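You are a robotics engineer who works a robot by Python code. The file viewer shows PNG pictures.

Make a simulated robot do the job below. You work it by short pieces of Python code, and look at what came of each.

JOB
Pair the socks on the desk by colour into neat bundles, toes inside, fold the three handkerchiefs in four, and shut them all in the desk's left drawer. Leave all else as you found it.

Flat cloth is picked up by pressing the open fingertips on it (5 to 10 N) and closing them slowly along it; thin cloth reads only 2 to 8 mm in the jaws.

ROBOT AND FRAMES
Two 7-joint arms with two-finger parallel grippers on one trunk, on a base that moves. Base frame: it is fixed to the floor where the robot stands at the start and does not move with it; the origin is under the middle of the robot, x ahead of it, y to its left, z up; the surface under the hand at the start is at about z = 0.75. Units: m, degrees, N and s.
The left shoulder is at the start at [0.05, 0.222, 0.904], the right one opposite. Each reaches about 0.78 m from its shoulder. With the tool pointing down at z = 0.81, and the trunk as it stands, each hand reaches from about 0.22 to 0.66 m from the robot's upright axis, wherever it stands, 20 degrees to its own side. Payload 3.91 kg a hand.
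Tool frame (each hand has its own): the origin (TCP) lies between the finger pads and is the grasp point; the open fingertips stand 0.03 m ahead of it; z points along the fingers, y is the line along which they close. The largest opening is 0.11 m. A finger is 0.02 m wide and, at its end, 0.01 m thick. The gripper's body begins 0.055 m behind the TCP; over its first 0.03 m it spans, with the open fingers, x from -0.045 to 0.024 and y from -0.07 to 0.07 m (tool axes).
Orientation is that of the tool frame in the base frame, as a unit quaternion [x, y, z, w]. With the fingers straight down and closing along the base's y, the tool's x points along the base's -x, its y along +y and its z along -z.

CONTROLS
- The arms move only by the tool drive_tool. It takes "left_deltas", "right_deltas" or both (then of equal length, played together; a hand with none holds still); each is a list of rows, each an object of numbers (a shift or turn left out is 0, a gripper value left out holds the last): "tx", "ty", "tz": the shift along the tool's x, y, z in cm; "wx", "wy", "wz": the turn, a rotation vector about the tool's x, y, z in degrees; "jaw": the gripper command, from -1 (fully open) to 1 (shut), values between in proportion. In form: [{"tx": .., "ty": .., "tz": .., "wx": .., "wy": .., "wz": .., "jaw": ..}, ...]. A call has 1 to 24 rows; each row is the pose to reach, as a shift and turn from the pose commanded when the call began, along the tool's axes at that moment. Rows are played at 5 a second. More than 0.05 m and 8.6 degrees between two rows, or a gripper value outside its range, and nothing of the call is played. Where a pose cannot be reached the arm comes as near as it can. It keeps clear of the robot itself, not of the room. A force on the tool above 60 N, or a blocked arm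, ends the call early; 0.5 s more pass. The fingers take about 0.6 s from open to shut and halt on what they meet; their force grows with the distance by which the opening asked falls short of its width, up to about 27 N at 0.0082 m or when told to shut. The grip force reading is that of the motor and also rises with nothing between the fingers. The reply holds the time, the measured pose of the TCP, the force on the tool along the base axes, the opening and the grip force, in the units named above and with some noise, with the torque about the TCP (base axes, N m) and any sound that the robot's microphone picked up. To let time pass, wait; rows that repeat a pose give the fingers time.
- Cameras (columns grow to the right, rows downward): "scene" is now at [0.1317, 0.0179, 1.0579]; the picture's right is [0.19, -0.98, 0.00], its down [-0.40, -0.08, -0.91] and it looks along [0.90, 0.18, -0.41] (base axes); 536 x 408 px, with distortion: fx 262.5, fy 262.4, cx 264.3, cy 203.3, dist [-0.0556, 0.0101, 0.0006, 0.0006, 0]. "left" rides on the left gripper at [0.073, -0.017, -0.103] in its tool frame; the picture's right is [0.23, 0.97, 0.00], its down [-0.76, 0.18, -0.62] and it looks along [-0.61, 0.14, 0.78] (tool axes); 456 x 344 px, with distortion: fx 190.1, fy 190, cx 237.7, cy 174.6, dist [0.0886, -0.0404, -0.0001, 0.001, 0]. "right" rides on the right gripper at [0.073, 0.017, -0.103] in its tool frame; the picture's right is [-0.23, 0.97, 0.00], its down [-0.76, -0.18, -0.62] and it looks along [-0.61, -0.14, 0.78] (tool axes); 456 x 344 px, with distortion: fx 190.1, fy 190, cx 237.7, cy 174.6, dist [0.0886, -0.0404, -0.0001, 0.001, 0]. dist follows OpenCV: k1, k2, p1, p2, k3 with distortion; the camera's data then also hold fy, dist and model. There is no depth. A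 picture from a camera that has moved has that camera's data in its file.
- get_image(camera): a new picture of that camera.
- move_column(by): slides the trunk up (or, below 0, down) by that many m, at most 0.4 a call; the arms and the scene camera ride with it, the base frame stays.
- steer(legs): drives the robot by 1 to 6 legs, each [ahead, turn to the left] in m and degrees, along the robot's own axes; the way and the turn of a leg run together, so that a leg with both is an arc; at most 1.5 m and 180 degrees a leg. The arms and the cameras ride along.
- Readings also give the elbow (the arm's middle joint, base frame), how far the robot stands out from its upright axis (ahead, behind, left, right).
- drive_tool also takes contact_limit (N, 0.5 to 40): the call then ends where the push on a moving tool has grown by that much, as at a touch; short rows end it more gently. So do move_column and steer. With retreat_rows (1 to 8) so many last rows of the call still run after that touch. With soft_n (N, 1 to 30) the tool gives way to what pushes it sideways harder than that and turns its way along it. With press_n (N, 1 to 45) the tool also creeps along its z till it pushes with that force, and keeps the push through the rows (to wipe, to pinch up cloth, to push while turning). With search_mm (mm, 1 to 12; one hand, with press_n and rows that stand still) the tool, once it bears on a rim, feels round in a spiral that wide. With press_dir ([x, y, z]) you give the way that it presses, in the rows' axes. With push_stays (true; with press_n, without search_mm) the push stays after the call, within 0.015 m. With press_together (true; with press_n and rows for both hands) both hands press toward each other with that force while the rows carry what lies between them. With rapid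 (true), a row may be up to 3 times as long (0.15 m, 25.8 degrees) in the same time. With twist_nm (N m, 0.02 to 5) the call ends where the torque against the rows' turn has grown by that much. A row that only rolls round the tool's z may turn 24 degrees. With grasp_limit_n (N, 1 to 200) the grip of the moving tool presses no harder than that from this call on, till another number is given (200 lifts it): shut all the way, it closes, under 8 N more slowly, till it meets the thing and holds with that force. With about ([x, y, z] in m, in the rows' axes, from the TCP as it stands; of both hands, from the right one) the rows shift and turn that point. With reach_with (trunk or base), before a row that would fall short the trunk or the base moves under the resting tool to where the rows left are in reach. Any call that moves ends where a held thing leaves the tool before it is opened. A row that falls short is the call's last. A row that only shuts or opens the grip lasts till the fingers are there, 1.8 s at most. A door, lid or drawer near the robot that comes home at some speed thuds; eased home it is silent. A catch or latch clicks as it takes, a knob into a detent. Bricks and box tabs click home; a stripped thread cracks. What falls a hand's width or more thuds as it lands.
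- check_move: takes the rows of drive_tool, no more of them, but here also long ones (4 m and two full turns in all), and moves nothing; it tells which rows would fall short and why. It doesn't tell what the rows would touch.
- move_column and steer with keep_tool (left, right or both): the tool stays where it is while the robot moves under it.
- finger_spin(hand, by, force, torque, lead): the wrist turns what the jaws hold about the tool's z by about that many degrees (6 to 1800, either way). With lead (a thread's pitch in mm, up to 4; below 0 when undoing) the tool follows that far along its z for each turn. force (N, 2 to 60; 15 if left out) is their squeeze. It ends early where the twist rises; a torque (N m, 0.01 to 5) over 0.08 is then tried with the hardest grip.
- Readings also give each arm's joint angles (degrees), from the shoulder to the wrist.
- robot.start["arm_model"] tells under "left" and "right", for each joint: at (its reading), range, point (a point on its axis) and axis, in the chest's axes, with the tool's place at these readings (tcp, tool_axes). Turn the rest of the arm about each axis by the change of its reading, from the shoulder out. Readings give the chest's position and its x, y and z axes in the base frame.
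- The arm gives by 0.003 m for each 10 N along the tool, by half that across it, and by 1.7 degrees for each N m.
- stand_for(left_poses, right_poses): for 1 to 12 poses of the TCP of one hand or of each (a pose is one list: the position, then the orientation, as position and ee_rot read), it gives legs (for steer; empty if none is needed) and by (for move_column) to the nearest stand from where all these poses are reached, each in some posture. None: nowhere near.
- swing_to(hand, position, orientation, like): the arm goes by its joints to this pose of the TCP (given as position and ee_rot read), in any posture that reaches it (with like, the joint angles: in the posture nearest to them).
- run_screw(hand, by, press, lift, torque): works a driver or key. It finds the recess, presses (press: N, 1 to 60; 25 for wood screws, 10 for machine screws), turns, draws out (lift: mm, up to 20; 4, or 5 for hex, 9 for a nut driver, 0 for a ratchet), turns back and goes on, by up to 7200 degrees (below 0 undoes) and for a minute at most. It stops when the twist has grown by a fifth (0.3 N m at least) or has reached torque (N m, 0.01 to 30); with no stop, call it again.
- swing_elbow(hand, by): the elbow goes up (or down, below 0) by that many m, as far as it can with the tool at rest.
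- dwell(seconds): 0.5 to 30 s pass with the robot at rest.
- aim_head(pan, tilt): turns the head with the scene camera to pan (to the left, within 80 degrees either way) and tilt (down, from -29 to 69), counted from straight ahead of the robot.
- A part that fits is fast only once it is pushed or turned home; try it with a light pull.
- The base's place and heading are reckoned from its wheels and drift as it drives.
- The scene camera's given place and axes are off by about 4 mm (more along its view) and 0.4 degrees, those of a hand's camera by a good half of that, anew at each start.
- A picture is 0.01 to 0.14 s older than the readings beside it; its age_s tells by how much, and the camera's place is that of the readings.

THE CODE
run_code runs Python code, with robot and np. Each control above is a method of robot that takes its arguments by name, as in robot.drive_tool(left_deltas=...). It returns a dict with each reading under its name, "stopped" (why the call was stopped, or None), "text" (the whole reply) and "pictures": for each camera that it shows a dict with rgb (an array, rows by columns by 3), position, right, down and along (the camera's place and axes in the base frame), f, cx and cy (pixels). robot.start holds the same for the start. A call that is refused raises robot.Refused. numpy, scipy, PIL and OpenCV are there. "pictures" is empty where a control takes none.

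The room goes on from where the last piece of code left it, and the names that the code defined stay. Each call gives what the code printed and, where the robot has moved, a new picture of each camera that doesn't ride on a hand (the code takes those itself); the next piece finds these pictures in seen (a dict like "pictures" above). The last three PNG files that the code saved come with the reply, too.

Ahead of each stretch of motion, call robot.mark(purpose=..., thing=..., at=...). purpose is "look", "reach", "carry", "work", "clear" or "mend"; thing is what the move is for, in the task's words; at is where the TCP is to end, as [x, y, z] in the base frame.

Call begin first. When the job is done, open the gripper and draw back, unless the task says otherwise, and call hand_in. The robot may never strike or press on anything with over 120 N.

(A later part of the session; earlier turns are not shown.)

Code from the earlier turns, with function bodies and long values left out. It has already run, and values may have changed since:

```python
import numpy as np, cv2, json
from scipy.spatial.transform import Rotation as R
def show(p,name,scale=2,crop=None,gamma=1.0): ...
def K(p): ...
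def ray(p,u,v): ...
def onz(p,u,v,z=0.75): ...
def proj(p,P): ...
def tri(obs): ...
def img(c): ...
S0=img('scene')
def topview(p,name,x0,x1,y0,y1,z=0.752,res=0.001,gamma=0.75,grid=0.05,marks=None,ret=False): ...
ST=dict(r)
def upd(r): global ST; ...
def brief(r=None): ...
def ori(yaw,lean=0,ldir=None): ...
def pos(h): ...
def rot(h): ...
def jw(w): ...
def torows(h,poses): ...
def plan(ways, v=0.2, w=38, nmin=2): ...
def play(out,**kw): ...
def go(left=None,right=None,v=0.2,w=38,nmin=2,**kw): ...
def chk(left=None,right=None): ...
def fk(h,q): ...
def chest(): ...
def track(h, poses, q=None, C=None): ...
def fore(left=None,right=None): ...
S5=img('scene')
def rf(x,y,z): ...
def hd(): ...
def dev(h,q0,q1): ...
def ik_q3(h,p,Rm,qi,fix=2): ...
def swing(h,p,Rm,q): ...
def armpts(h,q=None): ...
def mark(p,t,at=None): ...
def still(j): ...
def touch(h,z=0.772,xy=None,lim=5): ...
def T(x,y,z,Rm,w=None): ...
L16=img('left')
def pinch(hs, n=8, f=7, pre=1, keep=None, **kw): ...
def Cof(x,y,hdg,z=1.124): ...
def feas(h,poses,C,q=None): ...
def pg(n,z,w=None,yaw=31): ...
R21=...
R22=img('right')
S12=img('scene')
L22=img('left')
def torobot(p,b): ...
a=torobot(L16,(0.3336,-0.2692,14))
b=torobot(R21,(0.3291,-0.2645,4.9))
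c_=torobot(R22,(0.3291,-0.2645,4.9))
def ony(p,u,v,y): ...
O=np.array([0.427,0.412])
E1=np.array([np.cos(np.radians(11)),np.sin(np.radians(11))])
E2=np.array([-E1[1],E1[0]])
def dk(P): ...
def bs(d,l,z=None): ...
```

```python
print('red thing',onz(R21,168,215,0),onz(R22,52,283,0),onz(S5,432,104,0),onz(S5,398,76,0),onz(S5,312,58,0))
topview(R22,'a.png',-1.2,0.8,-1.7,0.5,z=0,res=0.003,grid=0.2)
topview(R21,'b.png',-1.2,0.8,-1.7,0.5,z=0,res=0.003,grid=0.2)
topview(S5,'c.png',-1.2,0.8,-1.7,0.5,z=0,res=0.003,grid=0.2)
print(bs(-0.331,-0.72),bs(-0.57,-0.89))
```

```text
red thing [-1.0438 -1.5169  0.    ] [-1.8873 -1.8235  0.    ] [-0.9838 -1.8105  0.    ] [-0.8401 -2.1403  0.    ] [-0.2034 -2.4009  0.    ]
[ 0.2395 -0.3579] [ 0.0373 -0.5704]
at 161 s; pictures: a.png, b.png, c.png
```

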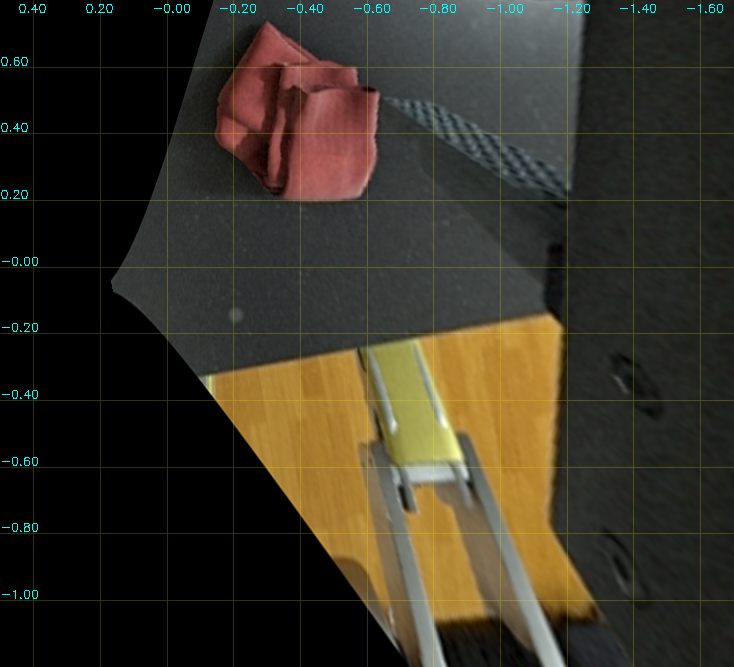

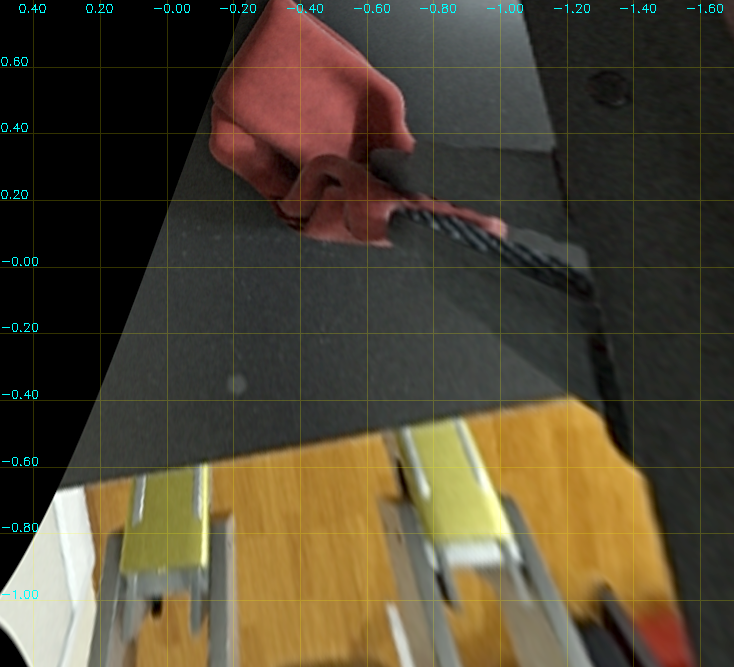

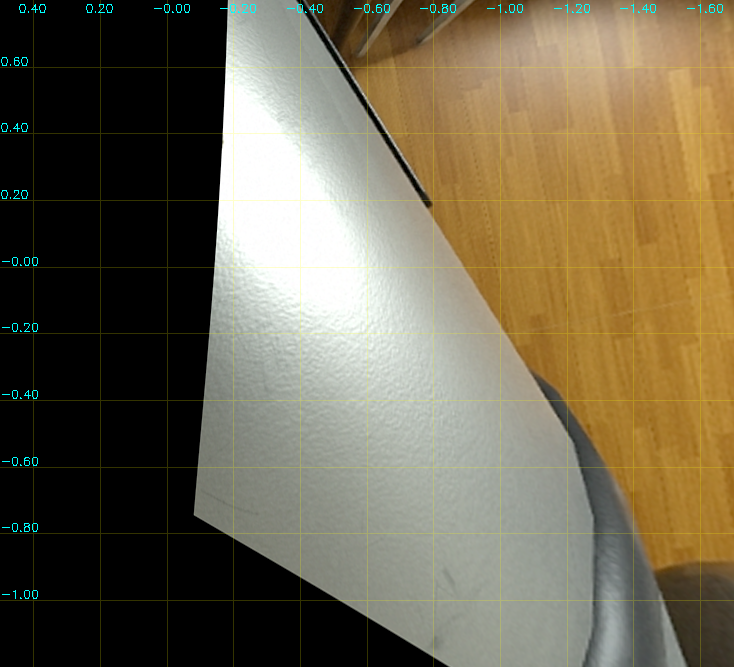

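```python
mark('reach','left drawer',bs(0.015,-0.279,0.668))
upd(robot.steer(legs=[[0,41],[-0.135,0]]));brief();print(dk(ST['robot x, y, heading']))
S13=img('scene');show(S13,'a.png',gamma=0.6)
L23=img('left');show(L23,'b.png',gamma=0.6)
R23=img('right');show(R23,'c.png',gamma=0.6)
```

```text
t 168.6 stop None base [0.2387, -0.3695, 45.5] chest z 1.1218
  left [0.2687, -0.023, 0.9008] yaw 41 z [-0.  0. -1.] F [0.6, -0.5, 0.9] w 0.0598 g 0.1 el [0.025, 0.107, 1.171] q [ 113   63 -124  144   86  -74   73]
  right [0.5889, -0.0627, 0.8901] yaw -53 z [-0. -0. -1.] F [-0.3, 1.1, -0.3] w 0.0404 g 0.0 el [0.684, -0.335, 1.077] q [ 81  19 -85  87 -99  91 -14]
[-0.334  -0.7312]
at 169 s; pictures: scene, a.png, b.png, c.png
```

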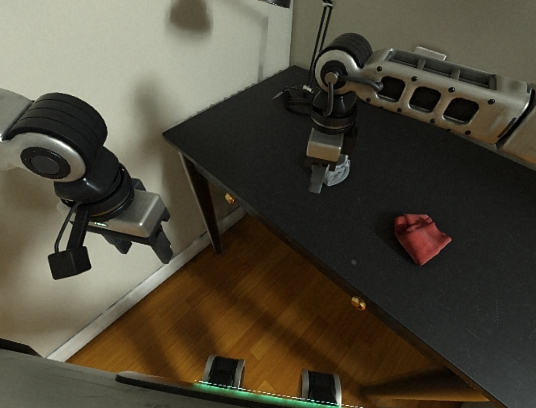

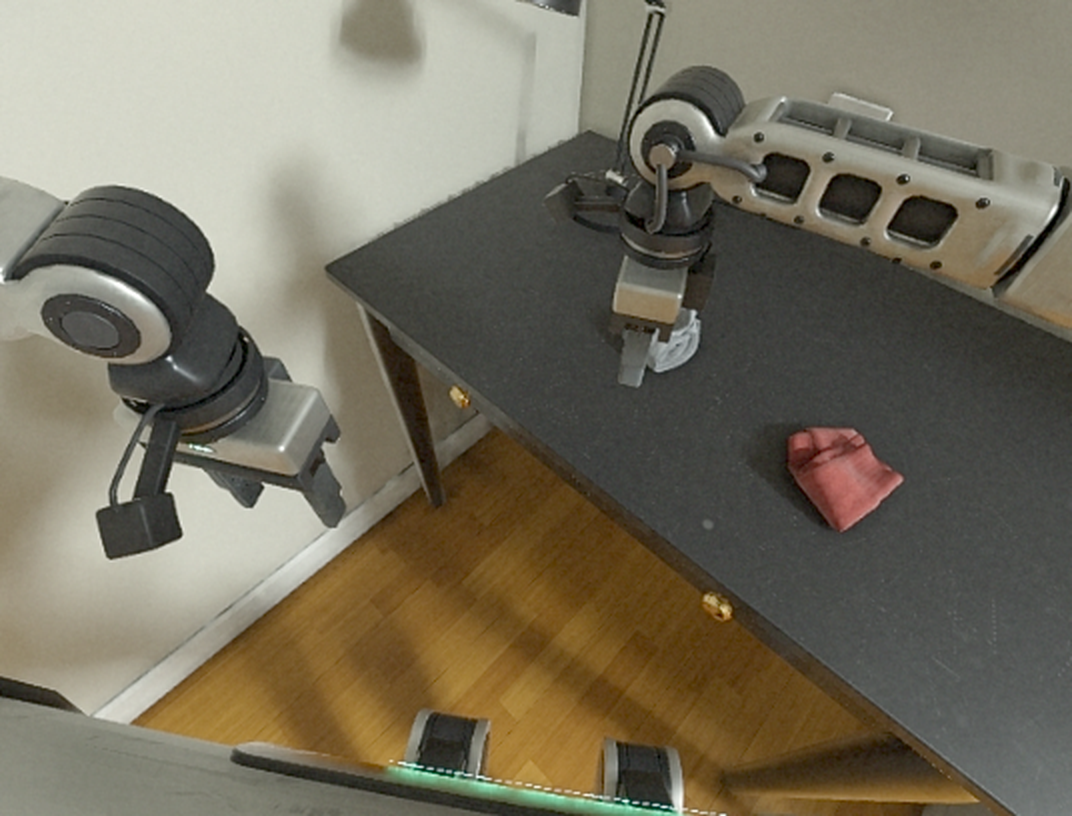

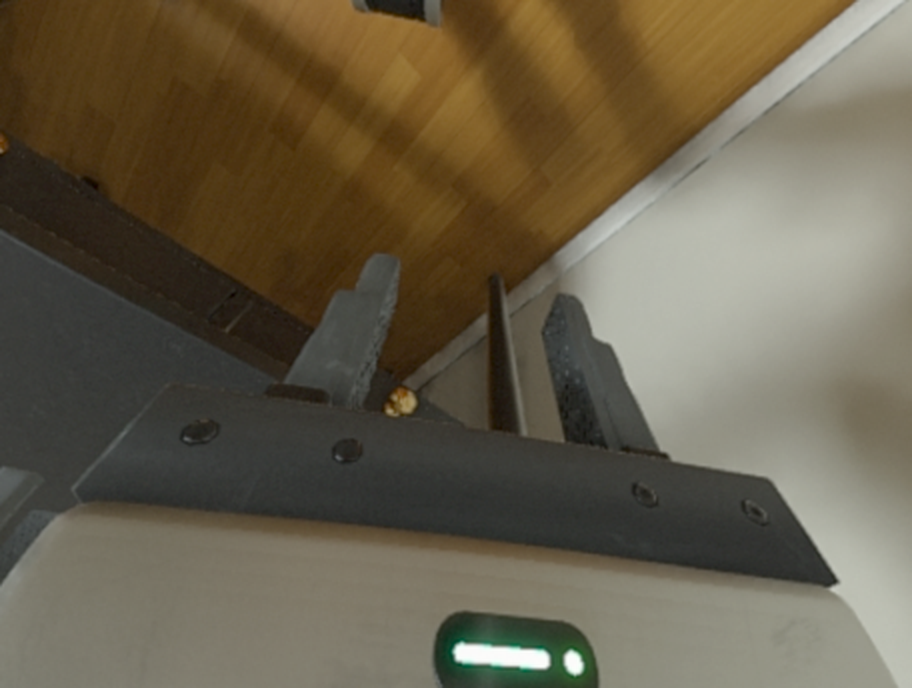

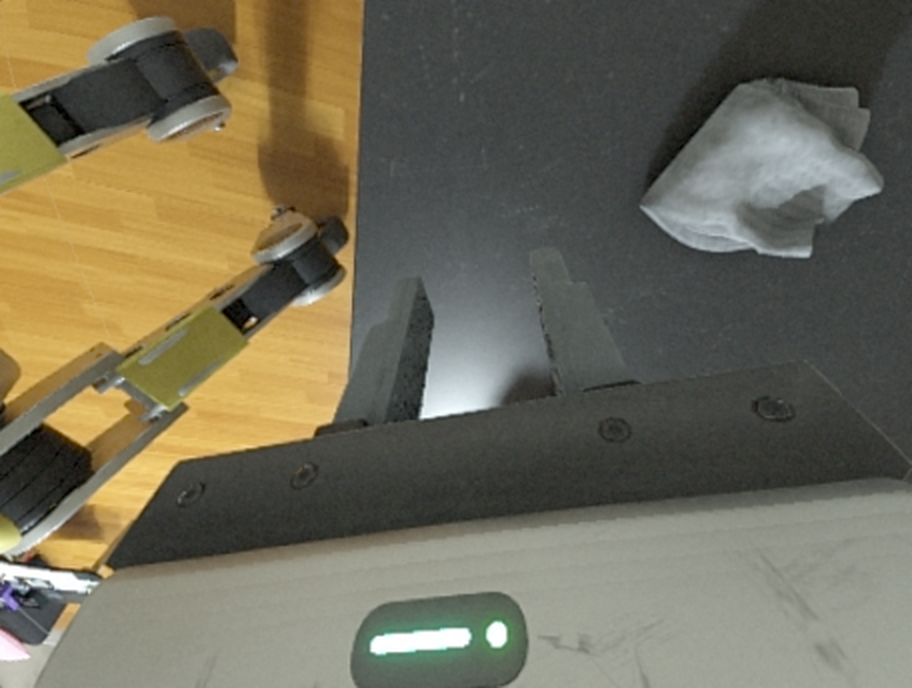

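```python
kn,res=tri([(S13,229,199),(L23,201.5,200.5)]);print(kn,res,dk(kn))
print('edge',dk(onz(S13,164,133.5)),dk(onz(S13,300,255)),dk(onz(S13,480,400)))
Rk=ori(11,67);zk=Rk.as_matrix()[:,2]
kn=np.array([0.502,0.142,0.668]) if np.linalg.norm(kn-[0.502,0.142,0.668])>0.03 else kn
Lw=[(bs(-0.13,-0.33,0.78),ori(22,40),0.06),(kn-0.075*zk,Rk,0.06)]
Rw=[((0.63,-0.22,0.91),ori(-45),0.04),((0.62,-0.36,0.93),ori(-35),0.04)]
fore(Lw+[(kn-0.012*zk,Rk),(kn-0.012*zk-0.31*np.r_[E1,0],Rk)]);c=chk(Lw+[(kn-0.012*zk,Rk),(kn-0.012*zk-0.31*np.r_[E1,0],Rk)])
if 'short' not in c['text']:
    go(Lw,Rw);brief()
    L24=img('left');show(L24,'a.png',gamma=0.5)
    S14=img('scene');show(S14,'b.png',gamma=0.6)
```

```text
[0.4939 0.1397 0.681 ] [array([0.1, 0.2]), array([0.1, 0.2])] [ 0.0137 -0.28  ]
edge [0.0191 0.0047] [-0.0198 -0.5396] [-0.027  -0.8966]
left [ 0.273 -0.019  0.895] [ 112   63 -125  144   83  -73   73] el [0.02 0.11 1.17] e 0.000
left [0.344 0.046 0.802] [  90   64 -130  131   25  -47   77] el [0.03 0.11 1.11] e 0.000
left [0.43  0.128 0.708] [  8  40 -36  86 -76  10 111] el [ 0.01 -0.01  0.89] e 0.000
left [0.453 0.132 0.686] [  9  32 -33  77 -74  14 103] el [ 0.05 -0.03  0.87] e 0.000
left [0.179 0.078 0.686] [-41  34  12  92 -48  41  67] el [-0.11 -0.16  0.93] e 0.000
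check: every row is in reach
t 171.4 stop None base [0.2383, -0.3699, 45.5] chest z 1.1218
  left [0.4252, 0.1259, 0.7101] yaw 11 z [ 0.9   0.18 -0.39] F [0.8, -0.4, 0.2] w 0.0598 g 0.0 el [0.03, 0.066, 0.965] q [ 36  53 -82  87 -92 -15 152]
  right [0.6196, -0.36, 0.9298] yaw -35 z [ 0. -0. -1.] F [-0.4, 2.7, 2.1] w 0.0404 g 0.0 el [0.683, -0.641, 1.113] q [ 79  81 -80 142 -91  92 -38]
   ["left joints allow a turn about the tool's z of: [360.0, -20.0]", "right joints allow a turn about the tool's z of: [210.0, -130.0]"]
at 171 s; pictures: scene, a.png, b.png
```

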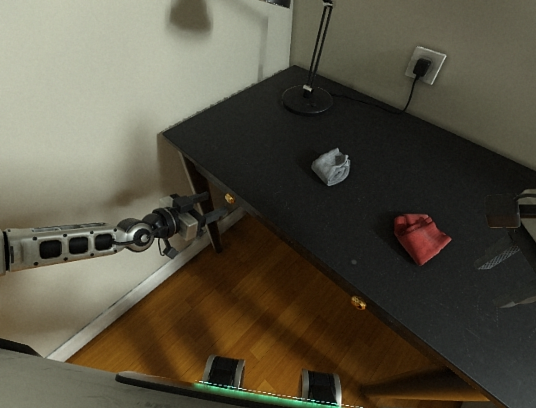

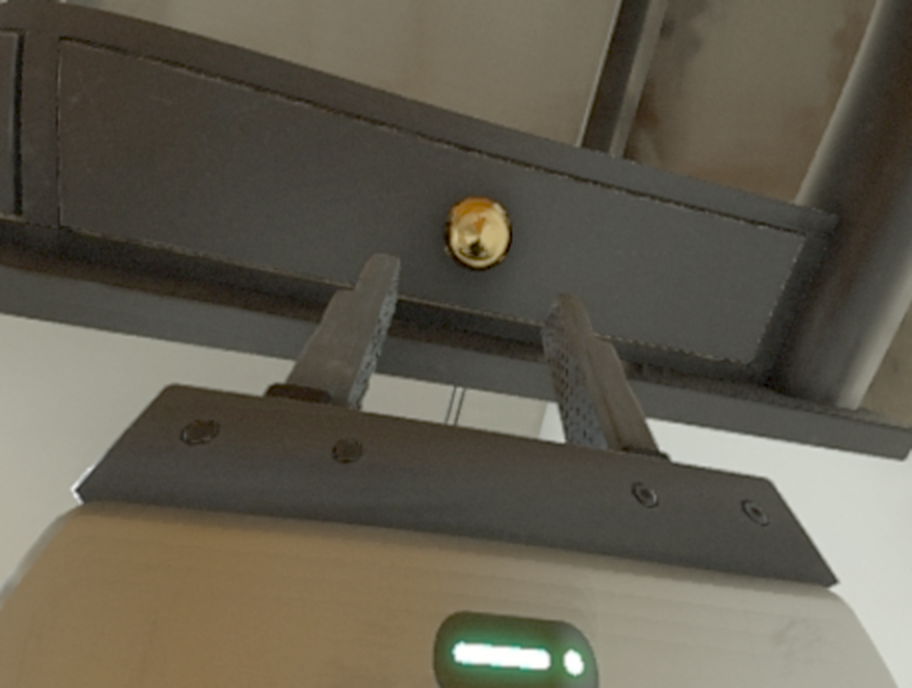

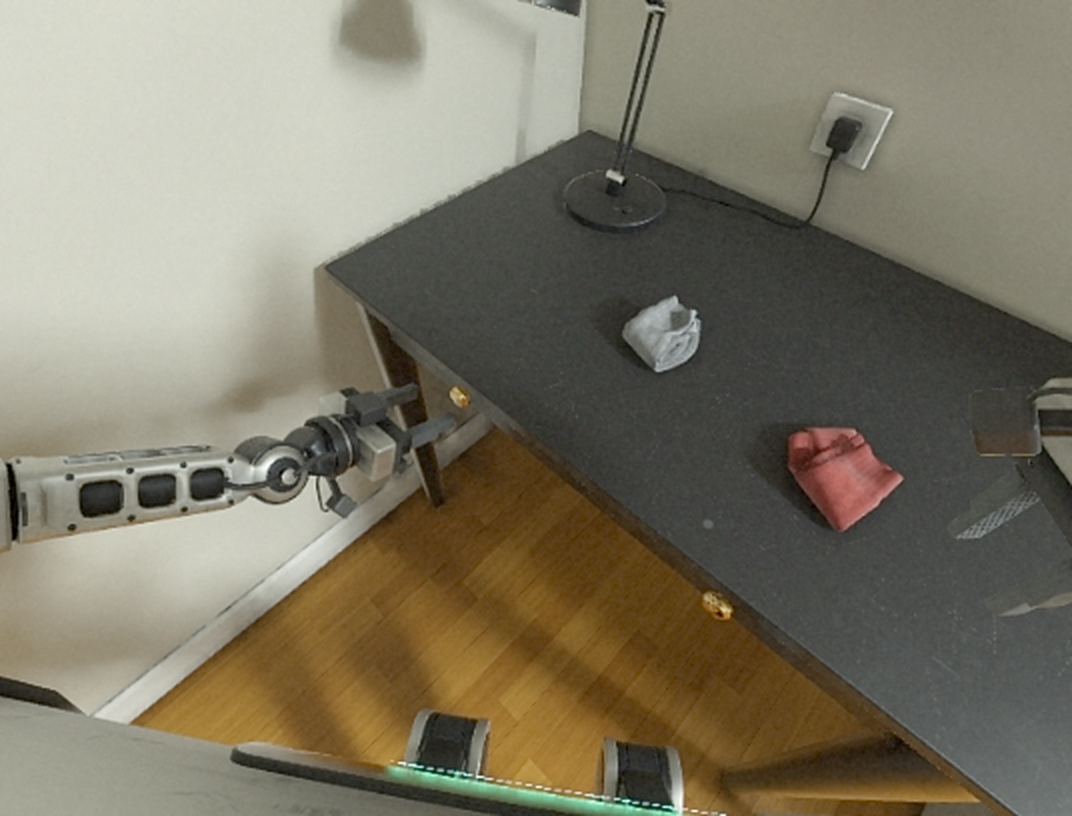

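```python
kn,res=tri([(S14,229,199),(L23,201.5,200.5),(L24,239.5,116.5)]);print(kn,res,dk(kn))
print('knob dia',34/190.1*np.linalg.norm(kn-L24['position']))
def ondepth(p,u,v,dep):
    d=ray(p,u,v);o=p['position'];t=(dep-dk(o)[0])/(d[:2]@E1);return o+t*d
for dep in (0.035,0.045):
  for n,(u,v) in dict(br=(30,19.5),tr=(30.5,113),bl=(402,119),tl=(375,180.5)).items():
    P=ondepth(L24,u,v,dep);print(dep,n,dk(P),round(P[2],3))
for u,v in [(30,144),(130,172),(452,229)]: print('edge',dk(onz(L24,u,v+10 if u==30 else v,0.752)))
topview(S14,'a.png',0.38,0.9,-0.5,0.5,res=0.001,gamma=0.5)
```

```text
[0.4958 0.142  0.6767] [array([0.5, 0.1]), array([ 0.4, -0.2]), array([0.4, 1. ])] [ 0.0161 -0.2782]
knob dia 0.03505142850694581
0.035 br [ 0.035  -0.4704] 0.637
0.035 tr [ 0.035  -0.4709] 0.716
0.035 bl [ 0.035  -0.0963] 0.641
0.035 tl [ 0.035  -0.0966] 0.715
0.045 br [ 0.045  -0.4784] 0.635
0.045 tr [ 0.045 -0.479] 0.718
0.045 bl [ 0.045  -0.0869] 0.639
0.045 tl [ 0.045  -0.0872] 0.717
edge [ 0.0219 -0.4624]
edge [ 0.0182 -0.3747]
edge [0.0113 0.0038]
at 171 s; pictures: a.png
```

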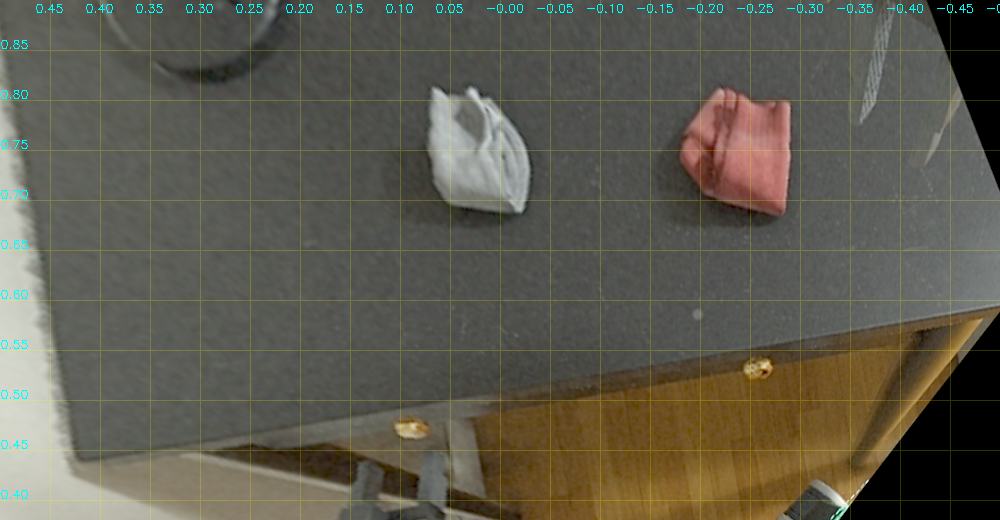

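```python
DH=9.8;D1=np.array([np.cos(np.radians(DH)),np.sin(np.radians(DH)),0]);D2=np.array([-D1[1],D1[0],0])
Rk=ori(DH,67);zk=Rk.as_matrix()[:,2];g0=kn-0.014*zk
mark('reach','left drawer',g0)
go([(g0,Rk,0.055)],v=0.08)
go([(g0,Rk,0.0)],nmin=3);brief()
if 0.02<ST['left_grip_width']<0.04:
    mark('work','left drawer',g0-0.33*D1)
    go([(g0-0.20*D1,Rk)],v=0.08,soft_n=8);brief()
S14=img('scene');show(S14,'a.png',gamma=0.6)
```

```text
t 174.1 stop None base [0.2383, -0.3699, 45.5] chest z 1.1218
  left [0.4842, 0.138, 0.6823] yaw 9 z [ 0.91  0.15 -0.39] F [0.8, -1.7, -0.4] w 0.0342 g 26.7 el [0.101, 0.069, 0.95] q [  44   40  -92   69 -106  -18  172]
  right [0.6195, -0.3604, 0.9292] yaw -35 z [ 0. -0. -1.] F [-0.8, 3.0, 1.8] w 0.0404 g 0.0 el [0.683, -0.642, 1.113] q [ 79  81 -80 142 -91  91 -38]
   ["left joints allow a turn about the tool's z of: [360.0, 0.0]"]
t 177.3 stop None base [0.2383, -0.3699, 45.5] chest z 1.1218
  left [0.2871, 0.1049, 0.6824] yaw 10 z [ 0.91  0.15 -0.39] F [5.7, -1.5, -1.2] w 0.0342 g 26.6 el [-0.031, 0.061, 1.006] q [  32   67  -97   90 -112  -35  171]
  right [0.6196, -0.3605, 0.9291] yaw -35 z [ 0. -0. -1.] F [-0.9, 1.4, 2.0] w 0.0404 g 0.1 el [0.683, -0.642, 1.113] q [ 79  81 -80 142 -91  91 -38]
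   ["left joints allow a turn about the tool's z of: [360.0, 0.0]"]
at 177 s; pictures: scene, a.png
```

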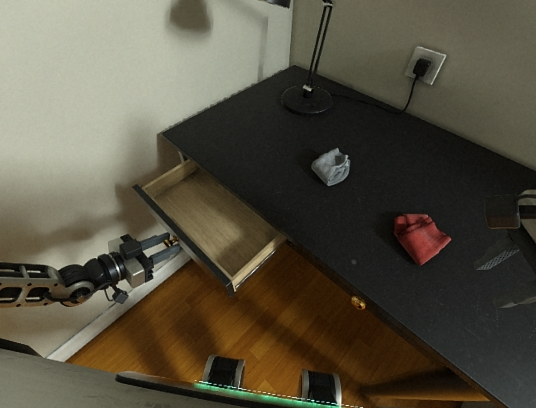

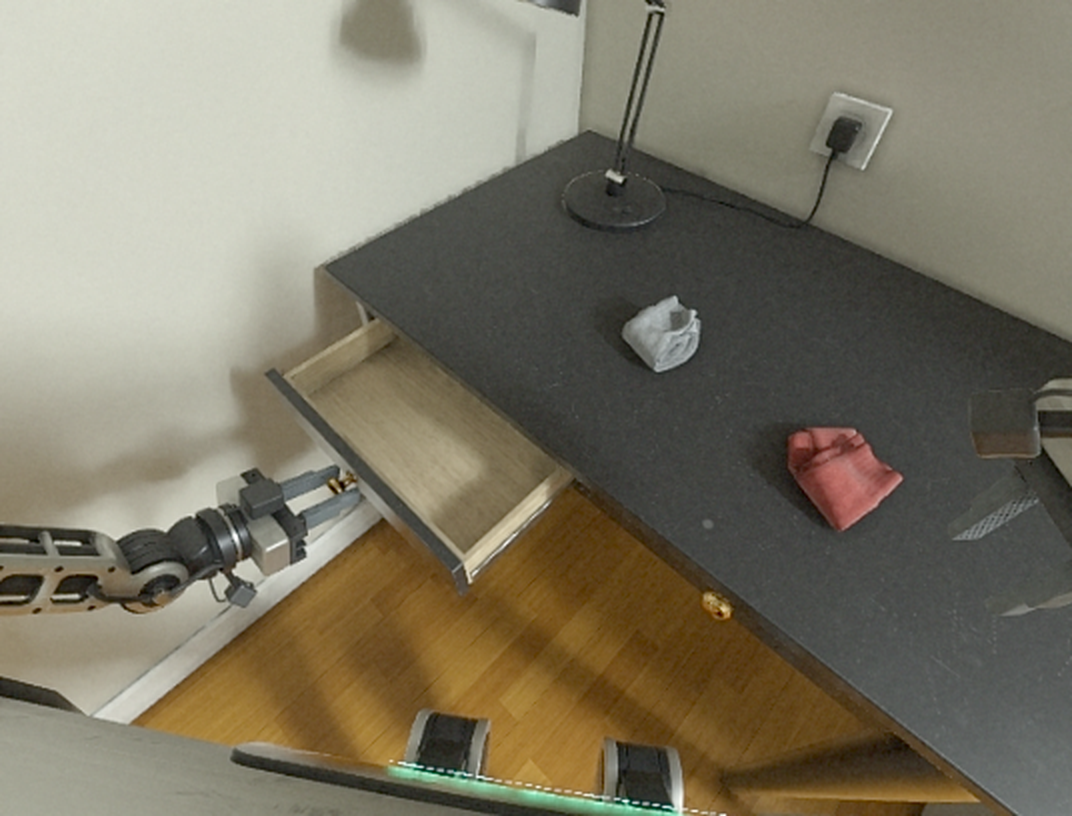

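```python
Lw=[(g0-0.37*D1,Rk)];c=chk(Lw)
go(Lw,v=0.05,contact_limit=9);brief()
print((g0-pos('left'))@D1)
S15=img('scene');show(S15,'a.png',gamma=0.6)
```

```text
check: every row is in reach
t 184.6 stop None base [0.2383, -0.3699, 45.5] chest z 1.1221
  left [0.1182, 0.0764, 0.6825] yaw 10 z [ 0.91  0.15 -0.39] F [5.5, -2.0, -1.5] w 0.0342 g 27.2 el [-0.055, 0.061, 1.045] q [  43   74 -136   85 -112  -66  173]
  right [0.6196, -0.3604, 0.9291] yaw -35 z [ 0. -0. -1.] F [-2.0, -0.2, 1.3] w 0.0404 g 0.0 el [0.683, -0.642, 1.114] q [ 79  81 -80 142 -91  91 -38]
   ["left joints allow a turn about the tool's z of: [340.0, 0.0]"]
0.37041459061037113
at 185 s; pictures: scene, a.png
```

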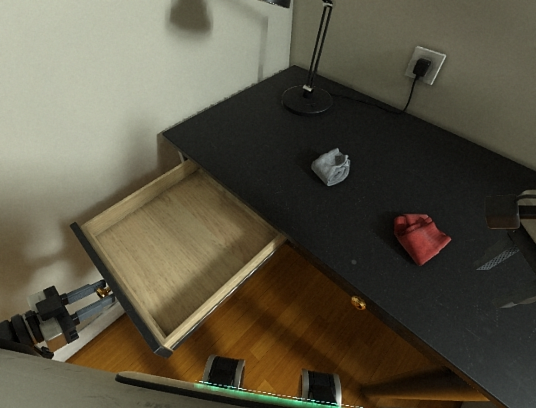

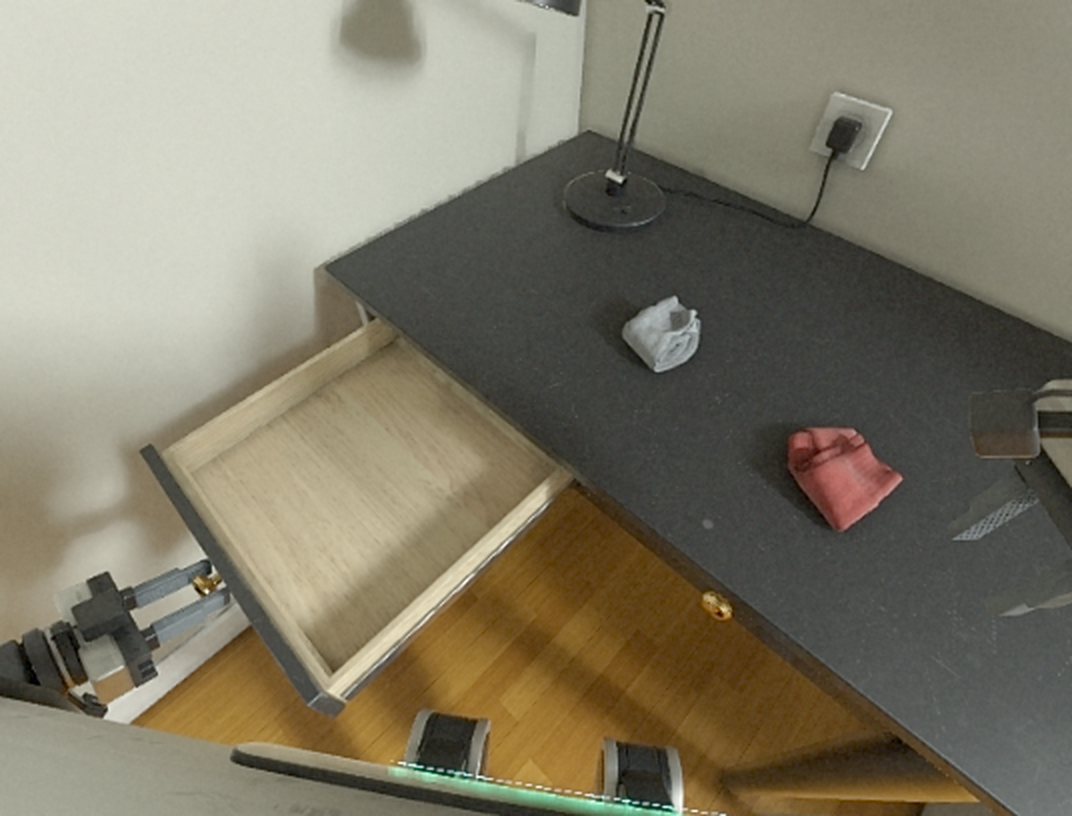

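```python
p=pos('left')
Lw=[(p-0.035*zk+[0,0,0.01],Rk,0.06),(p-0.03*D1+[0,0,0.11],ori(5,45),0.08),((0.24,0.03,0.88),ori(-10,12),0.1),((0.36,-0.03,0.92),ori(-20),0.11)]
fore(Lw);c=chk(Lw)
mark('clear','left drawer',Lw[-1][0])
if 'short' not in c['text']:
    go([(p,Rk,0.06)],nmin=2)
    go(Lw[:2]);brief()
    go(Lw[2:]);brief()
    L25=img('left');show(L25,'a.png',gamma=0.6)
    S16=img('scene')
    topview(S15,'b.png',0.05,0.6,-0.2,0.4,res=0.0007,z=0.708,gamma=0.7)
```

```text
left [0.1   0.073 0.692] [  50   75 -147   86 -111  -70  172] el [-0.05  0.06  1.05] e 0.003
left [0.088 0.071 0.772] [ -52  114  -45  111 -107  -57  169] el [-0.02  0.09  1.18] e 0.000
left [0.137 0.06  0.837] [-40 143 -47 133 -94 -38 167] el [0.08 0.07 1.29] e 0.000
left [0.25  0.026 0.884] [-29 147  -8 140 -74  11 172] el [0.09 0.04 1.33] e 0.014
left [ 0.36 -0.03  0.92] [-41 147  32 129 -65  41 172] el [0.13 0.06 1.3 ] e 0.056
check: left hand would fall short: row 2, 3, 4, 5, 6, 7, 8, 9, 10, 11 (row 2: joint 3, 7 at its end (1 is at the shoulder); short by 0.008 m and 1.0 degrees; another posture of the arm reaches the last pose; with reach_with the robot looks for a place from which the rows are in reach)
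at 185 s; pictures: scene
```

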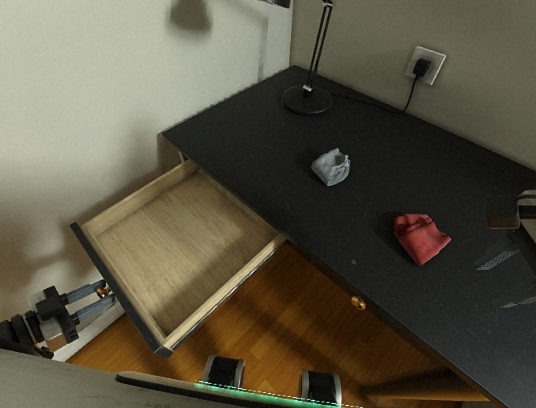

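```python
def jpath(h,qs,n=12):
    c,A=chest();out=[]
    for a,b in zip(qs[:-1],qs[1:]):
        for s in np.linspace(0,1,n+1)[1:]:
            t,Rc,pts,_=fk(h,np.array(a)+(np.array(b)-np.array(a))*s);out.append((A@t+c,R.from_matrix(A@Rc),A@pts[3]+c))
    return out
def desc(P):
    for p,Rm,el in P:
        tip=p+Rm.apply([0,0,0.03]);cam=p+Rm.apply([0.08,-0.017,-0.1])
        print('tip',np.round(dk(tip),2),round(tip[2],2),'cam',np.round(dk(cam),2),round(cam[2],2),'z',np.round(Rm.as_matrix()[:,2],2),'el',np.round(dk(el),2),round(el[2],2))
qa=np.array(ST['left_joint angles'])
R1=Rk*R.from_euler('z',20,degrees=True)
q1,e=ik_q3('left',p-0.035*zk+[0,0,0.02],R1,qa+[0,0,-4,0,0,0,0]);print(q1,e)
qT,e=ik_q3('left',(0.36,0.0,0.92),ori(-10),[110,70,-125,130,85,-72,20]);print(qT,e)
q2=np.array([62,84,-138,100,-60,-55,120.])
desc(jpath('left',[q1,q2],3));print();desc(jpath('left',[q2,qT],8))
```

```text
[  48.179    83.252  -140.       90.1061 -118.7666  -66.1244  154.7873] 2.6215967402547974e-05
[ 118.376    43.6529 -125.      125.4263   98.9718  -66.948    17.9393] 0.00013507599328718218
tip [-0.35 -0.2 ] 0.71 cam [-0.5  -0.22] 0.69 z [ 0.81  0.44 -0.39] el [-0.57 -0.26] 1.08
tip [-0.34 -0.15] 0.71 cam [-0.49 -0.2 ] 0.7 z [ 0.65  0.65 -0.4 ] el [-0.56 -0.26] 1.09
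tip [-0.35 -0.11] 0.71 cam [-0.48 -0.2 ] 0.71 z [ 0.46  0.76 -0.46] el [-0.56 -0.26] 1.09

tip [-0.3  -0.09] 0.73 cam [-0.41 -0.19] 0.72 z [ 0.35  0.82 -0.45] el [-0.54 -0.24] 1.08
tip [-0.25 -0.09] 0.74 cam [-0.36 -0.2 ] 0.74 z [ 0.26  0.82 -0.51] el [-0.51 -0.23] 1.09
tip [-0.21 -0.11] 0.75 cam [-0.31 -0.22] 0.78 z [ 0.2   0.77 -0.61] el [-0.48 -0.22] 1.09
tip [-0.17 -0.14] 0.77 cam [-0.27 -0.25] 0.82 z [ 0.17  0.67 -0.72] el [-0.45 -0.22] 1.11
tip [-0.14 -0.19] 0.79 cam [-0.24 -0.28] 0.87 z [ 0.15  0.53 -0.84] el [-0.42 -0.22] 1.13
tip [-0.12 -0.26] 0.82 cam [-0.23 -0.31] 0.92 z [ 0.13  0.36 -0.92] el [-0.4  -0.22] 1.16
tip [-0.13 -0.32] 0.85 cam [-0.22 -0.35] 0.97 z [ 0.09  0.18 -0.98] el [-0.38 -0.23] 1.19
tip [-0.14 -0.39] 0.89 cam [-0.23 -0.38] 1.02 z [ 0.  0. -1.] el [-0.36 -0.24] 1.22
at 185 s; pictures: none, as the robot has not moved
```

```python
P=jpath('left',[q1,qT],8)
off=[0.045,0.07,0.07,0.06,0.05,0.035,0.02,0]
Lw=[(p-0.035*zk+[0,0,0.02],R1,0.06)]+[(x[0]+[0,0,o],x[1],w) for x,o,w in zip(P,off,np.linspace(0.06,0.11,8))]
desc([(w[0],w[1],np.zeros(3)) for w in Lw]);c=chk(Lw)
mark('clear','left drawer',Lw[-1][0])
if 'short' not in c['text']:
    go([(p,Rk,0.06)],nmin=2)
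    go(Lw);brief()
    L25=img('left');show(L25,'a.png',gamma=0.6)
    topview(S15,'b.png',0.05,0.6,-0.2,0.4,res=0.0007,z=0.708,gamma=0.7)
```

```text
tip [-0.37 -0.27] 0.7 cam [-0.52 -0.26] 0.68 z [ 0.91  0.16 -0.39] el [-0.5  -0.32] 0.0
tip [-0.28 -0.19] 0.78 cam [-0.43 -0.21] 0.74 z [ 0.83  0.5  -0.24] el [-0.5  -0.32] 0.0
tip [-0.23 -0.12] 0.83 cam [-0.36 -0.18] 0.78 z [ 0.65  0.74 -0.18] el [-0.5  -0.32] 0.0
tip [-0.19 -0.09] 0.85 cam [-0.31 -0.18] 0.82 z [ 0.44  0.86 -0.25] el [-0.5  -0.32] 0.0
tip [-0.16 -0.1 ] 0.85 cam [-0.27 -0.21] 0.84 z [ 0.28  0.86 -0.42] el [-0.5  -0.32] 0.0
tip [-0.13 -0.14] 0.85 cam [-0.24 -0.25] 0.88 z [ 0.19  0.74 -0.64] el [-0.5  -0.32] 0.0
tip [-0.12 -0.21] 0.85 cam [-0.22 -0.29] 0.93 z [ 0.15  0.54 -0.83] el [-0.5  -0.32] 0.0
tip [-0.12 -0.3 ] 0.87 cam [-0.22 -0.34] 0.98 z [ 0.1   0.27 -0.96] el [-0.5  -0.32] 0.0
tip [-0.14 -0.39] 0.89 cam [-0.23 -0.38] 1.02 z [ 0.  0. -1.] el [-0.5  -0.32] 0.0
check: every row is in reach
t 191.7 stop None base [0.2383, -0.3699, 45.5] chest z 1.1214
  left [0.3589, -0.0006, 0.9203] yaw -10 z [ 0.  0. -1.] F [0.3, 1.4, -0.2] w 0.1092 g 0.0 el [0.098, 0.123, 1.103] q [ 84  50 -86 126  87 -92  19]
  right [0.6191, -0.3604, 0.9296] yaw -35 z [ 0. -0. -1.] F [-0.6, 0.0, -0.1] w 0.0404 g 0.1 el [0.683, -0.642, 1.113] q [ 79  81 -79 142 -91  92 -38]
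   ["left joints allow a turn about the tool's z of: [190.0, -150.0]"]
at 192 s; pictures: scene, a.png, b.png
```

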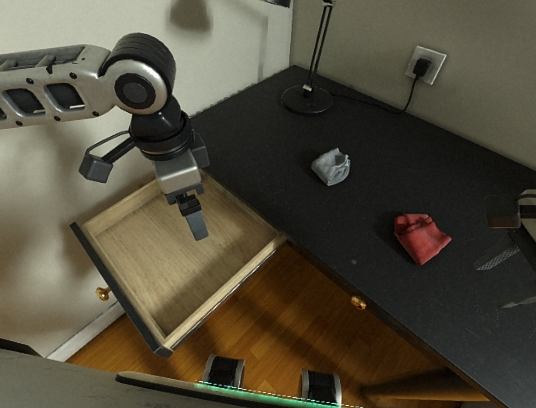

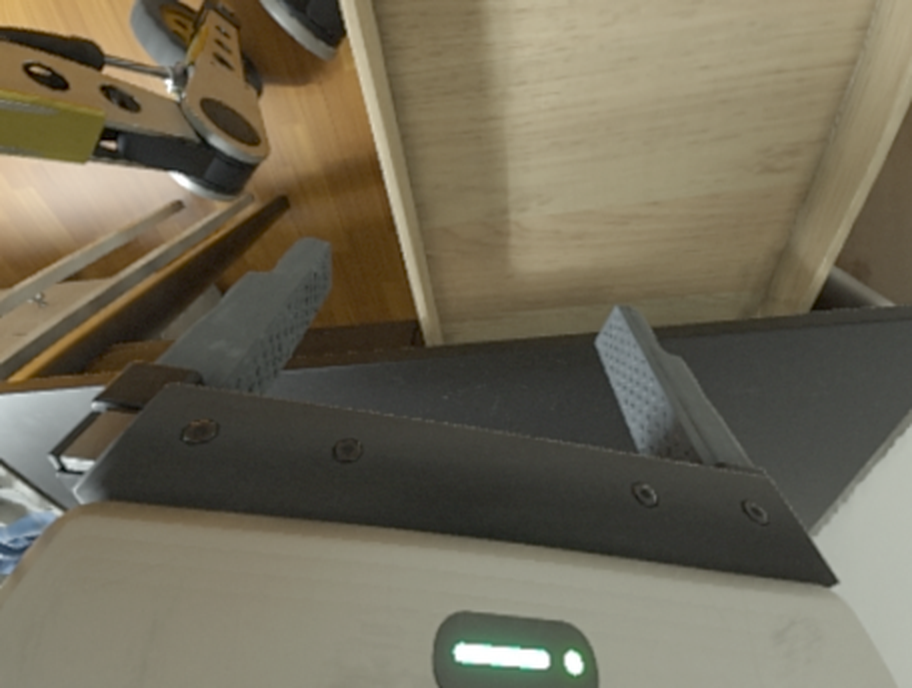

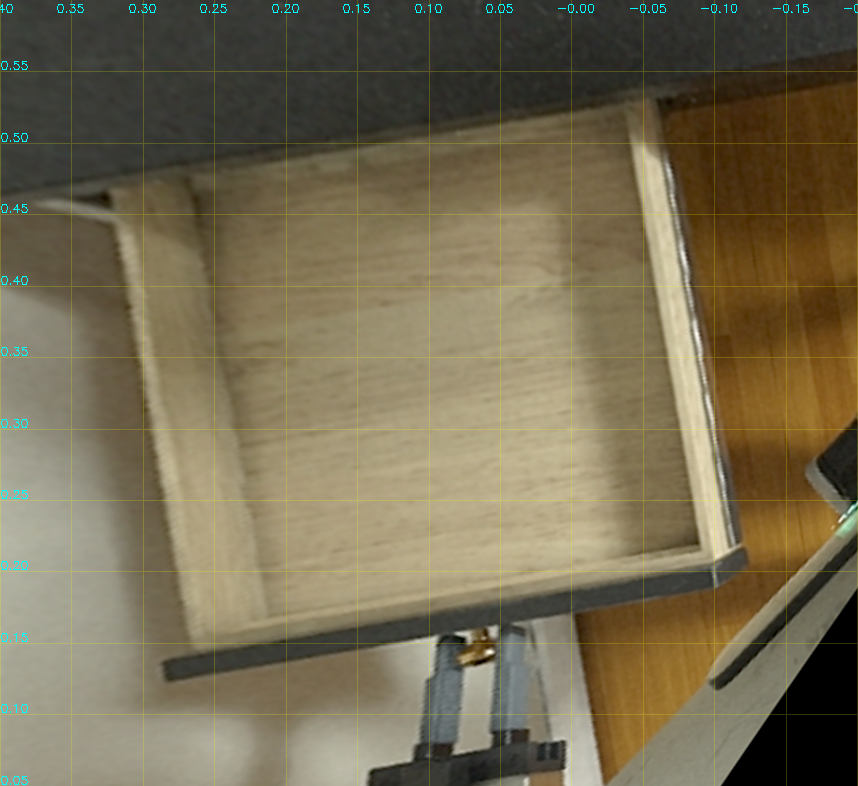

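```python
mark('reach','grey bundle',(0.73,0.01,0.79))
upd(robot.steer(legs=[[0,-35],[0.10,0]]));brief();print(dk(ST['robot x, y, heading']))
S17=img('scene');show(S17,'a.png',gamma=0.6)
topview(S17,'b.png',0.2,0.9,-0.6,0.35,res=0.001,z=0.752)
```

```text
t 194.8 stop None base [0.3344, -0.3473, 10.9] chest z 1.1214
  left [0.6442, -0.1193, 0.9201] yaw -45 z [ 0. -0. -1.] F [-0.6, -0.7, 0.6] w 0.1092 g 0.0 el [0.501, 0.131, 1.103] q [ 84  50 -86 126  87 -92  19]
  right [0.6507, -0.563, 0.9295] yaw -70 z [ 0. -0. -1.] F [-0.8, 0.7, 2.1] w 0.0404 g 0.0 el [0.542, -0.83, 1.113] q [ 79  81 -79 142 -91  92 -38]
[-0.2358 -0.7277]
at 195 s; pictures: scene, a.png, b.png
```

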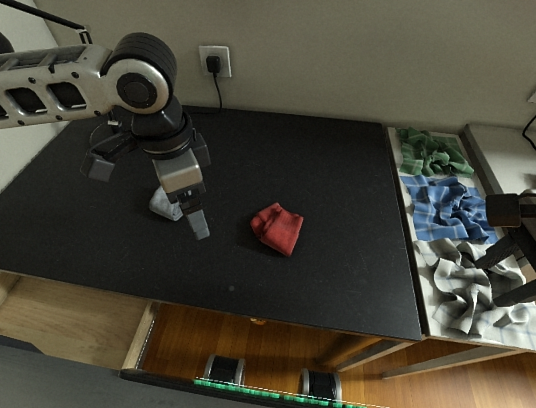

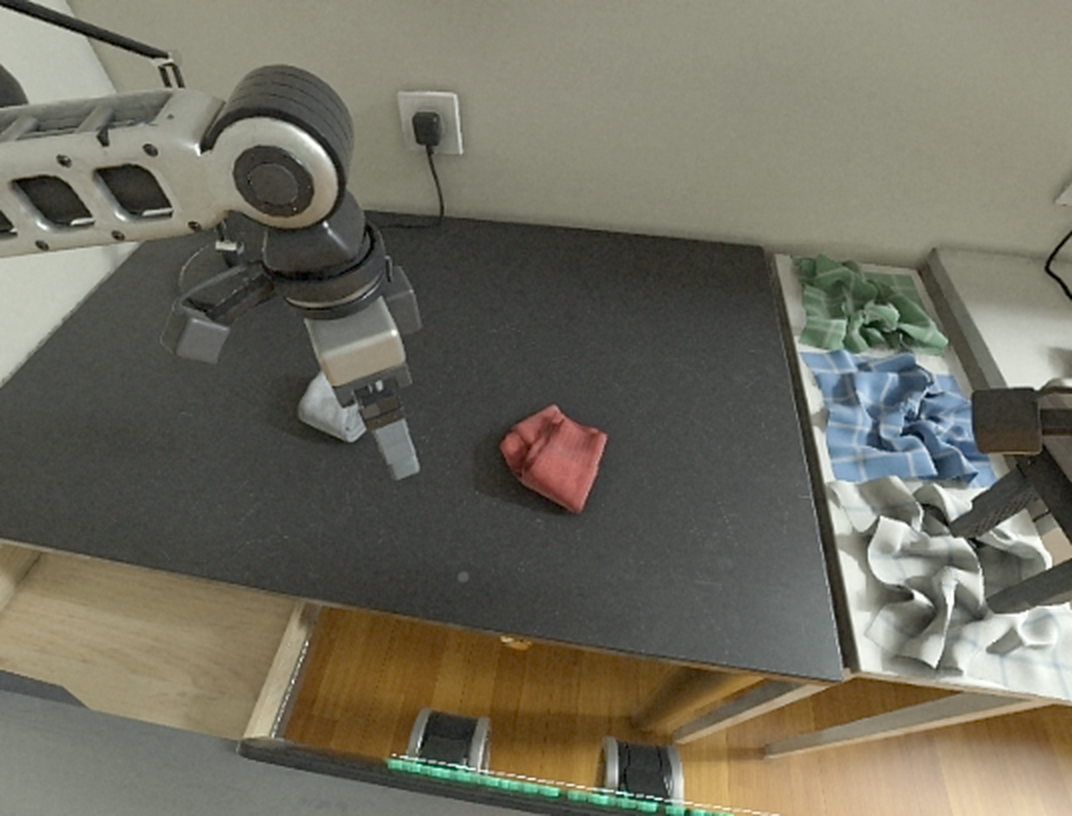

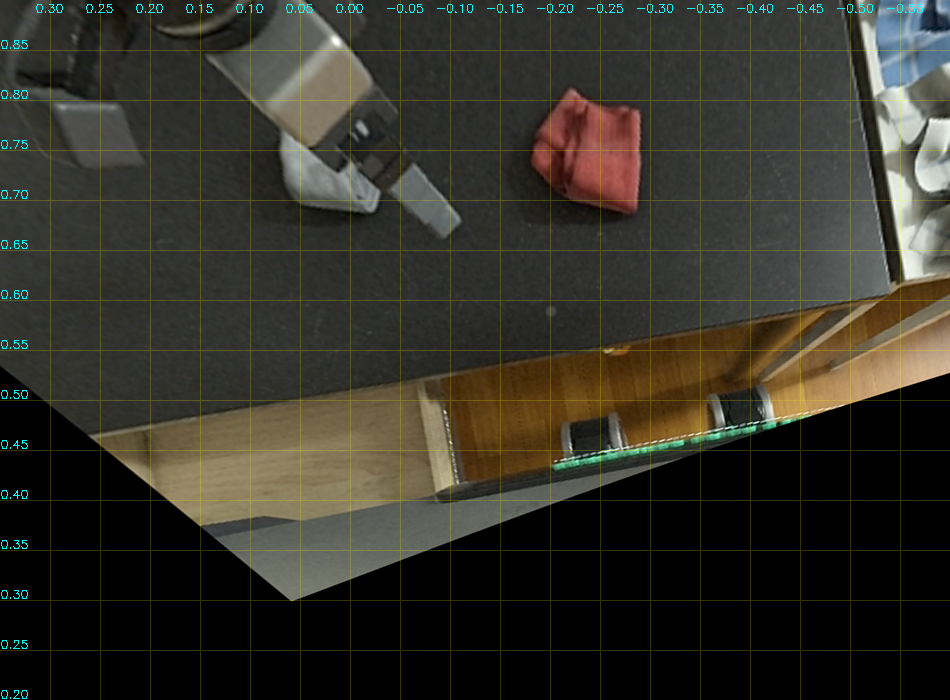

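```python
DH=9.9;E1=np.array([np.cos(np.radians(DH)),np.sin(np.radians(DH))]);E2=np.array([-E1[1],E1[0]]);O=np.array([0.604,-0.54])+0.975*E2
go([T(0.71,-0.01,0.86,ori(0),0.11),T(0.73,0.012,0.825,ori(20),0.11)]);brief()
L26=img('left');show(L26,'a.png',gamma=0.6)
m=[(0.73-np.sin(np.radians(20))*s,0.012+np.cos(np.radians(20))*s) for s in(-0.055,0.055)]
topview(L26,'b.png',0.64,0.84,-0.1,0.12,res=0.0004,z=0.775,grid=0.02,marks=m)
```

```text
t 197.1 stop None base [0.3349, -0.3472, 10.9] chest z 1.1209
  left [0.7296, 0.012, 0.8543] yaw 20 z [-0. -0. -1.] F [-0.9, -1.0, 2.6] w 0.1092 g 0.1 el [0.476, 0.144, 1.082] q [ 78  55 -88  97  82 -83  51]
  right [0.651, -0.5629, 0.9297] yaw -70 z [ 0. -0. -1.] F [-0.4, 0.9, 1.9] w 0.0404 g 0.0 el [0.542, -0.83, 1.113] q [ 80  81 -79 142 -91  92 -38]
   ["left joints allow a turn about the tool's z of: [220.0, -120.0]"]
at 197 s; pictures: scene, a.png, b.png
```

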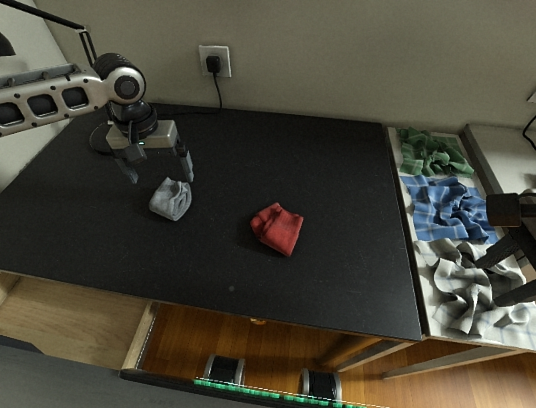

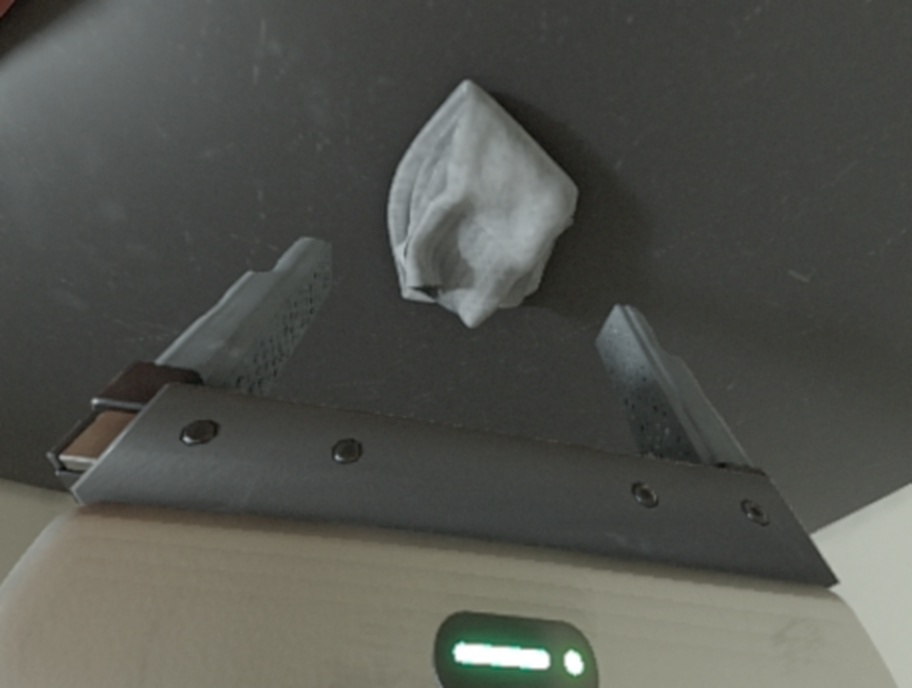

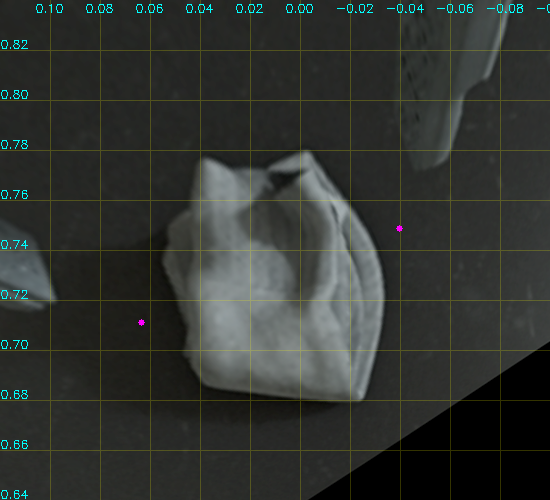

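```python
mark('reach','grey bundle',(0.728,0.01,0.784))
go([T(0.728,0.010,0.79,ori(8),0.106),T(0.728,0.010,0.7535,ori(8),0.106)],v=0.1)
go([(None,None,0.038)],nmin=5);brief()
mark('carry','grey bundle',bs(-0.08,-0.17,0.686))
go([T(0.722,0.014,0.80,ori(8))],v=0.08);brief()
L27=img('left');show(L27,'a.png',gamma=0.6)
S18=img('scene');show(S18,'b.png',scale=7,crop=(110,130,230,240),gamma=0.7)
```

```text
t 200.5 stop None base [0.3349, -0.3472, 10.9] chest z 1.1209
  left [0.7286, 0.0102, 0.7845] yaw 8 z [-0. -0. -1.] F [-0.8, 1.1, 2.9] w 0.0376 g 0.9 el [0.481, 0.135, 1.054] q [ 70  52 -90  92  77 -75  39]
  right [0.651, -0.563, 0.9297] yaw -70 z [ 0. -0. -1.] F [-0.5, 1.0, 1.9] w 0.0404 g 0.1 el [0.542, -0.83, 1.113] q [ 80  81 -79 142 -91  92 -38]
   ["left joints allow a turn about the tool's z of: [210.0, -130.0]"]
t 201.7 stop None base [0.3349, -0.3472, 10.9] chest z 1.1206
  left [0.7219, 0.0139, 0.8298] yaw 8 z [-0. -0. -1.] F [0.4, 0.2, -1.1] w 0.0376 g 0.6 el [0.471, 0.145, 1.076] q [ 76  56 -90  98  80 -80  40]
  right [0.651, -0.563, 0.9297] yaw -70 z [ 0. -0. -1.] F [-0.4, 1.0, 1.8] w 0.0404 g 0.1 el [0.542, -0.83, 1.112] q [ 80  81 -79 142 -91  92 -38]
   ["left joints allow a turn about the tool's z of: [210.0, -130.0]"]
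at 202 s; pictures: scene, a.png, b.png
```

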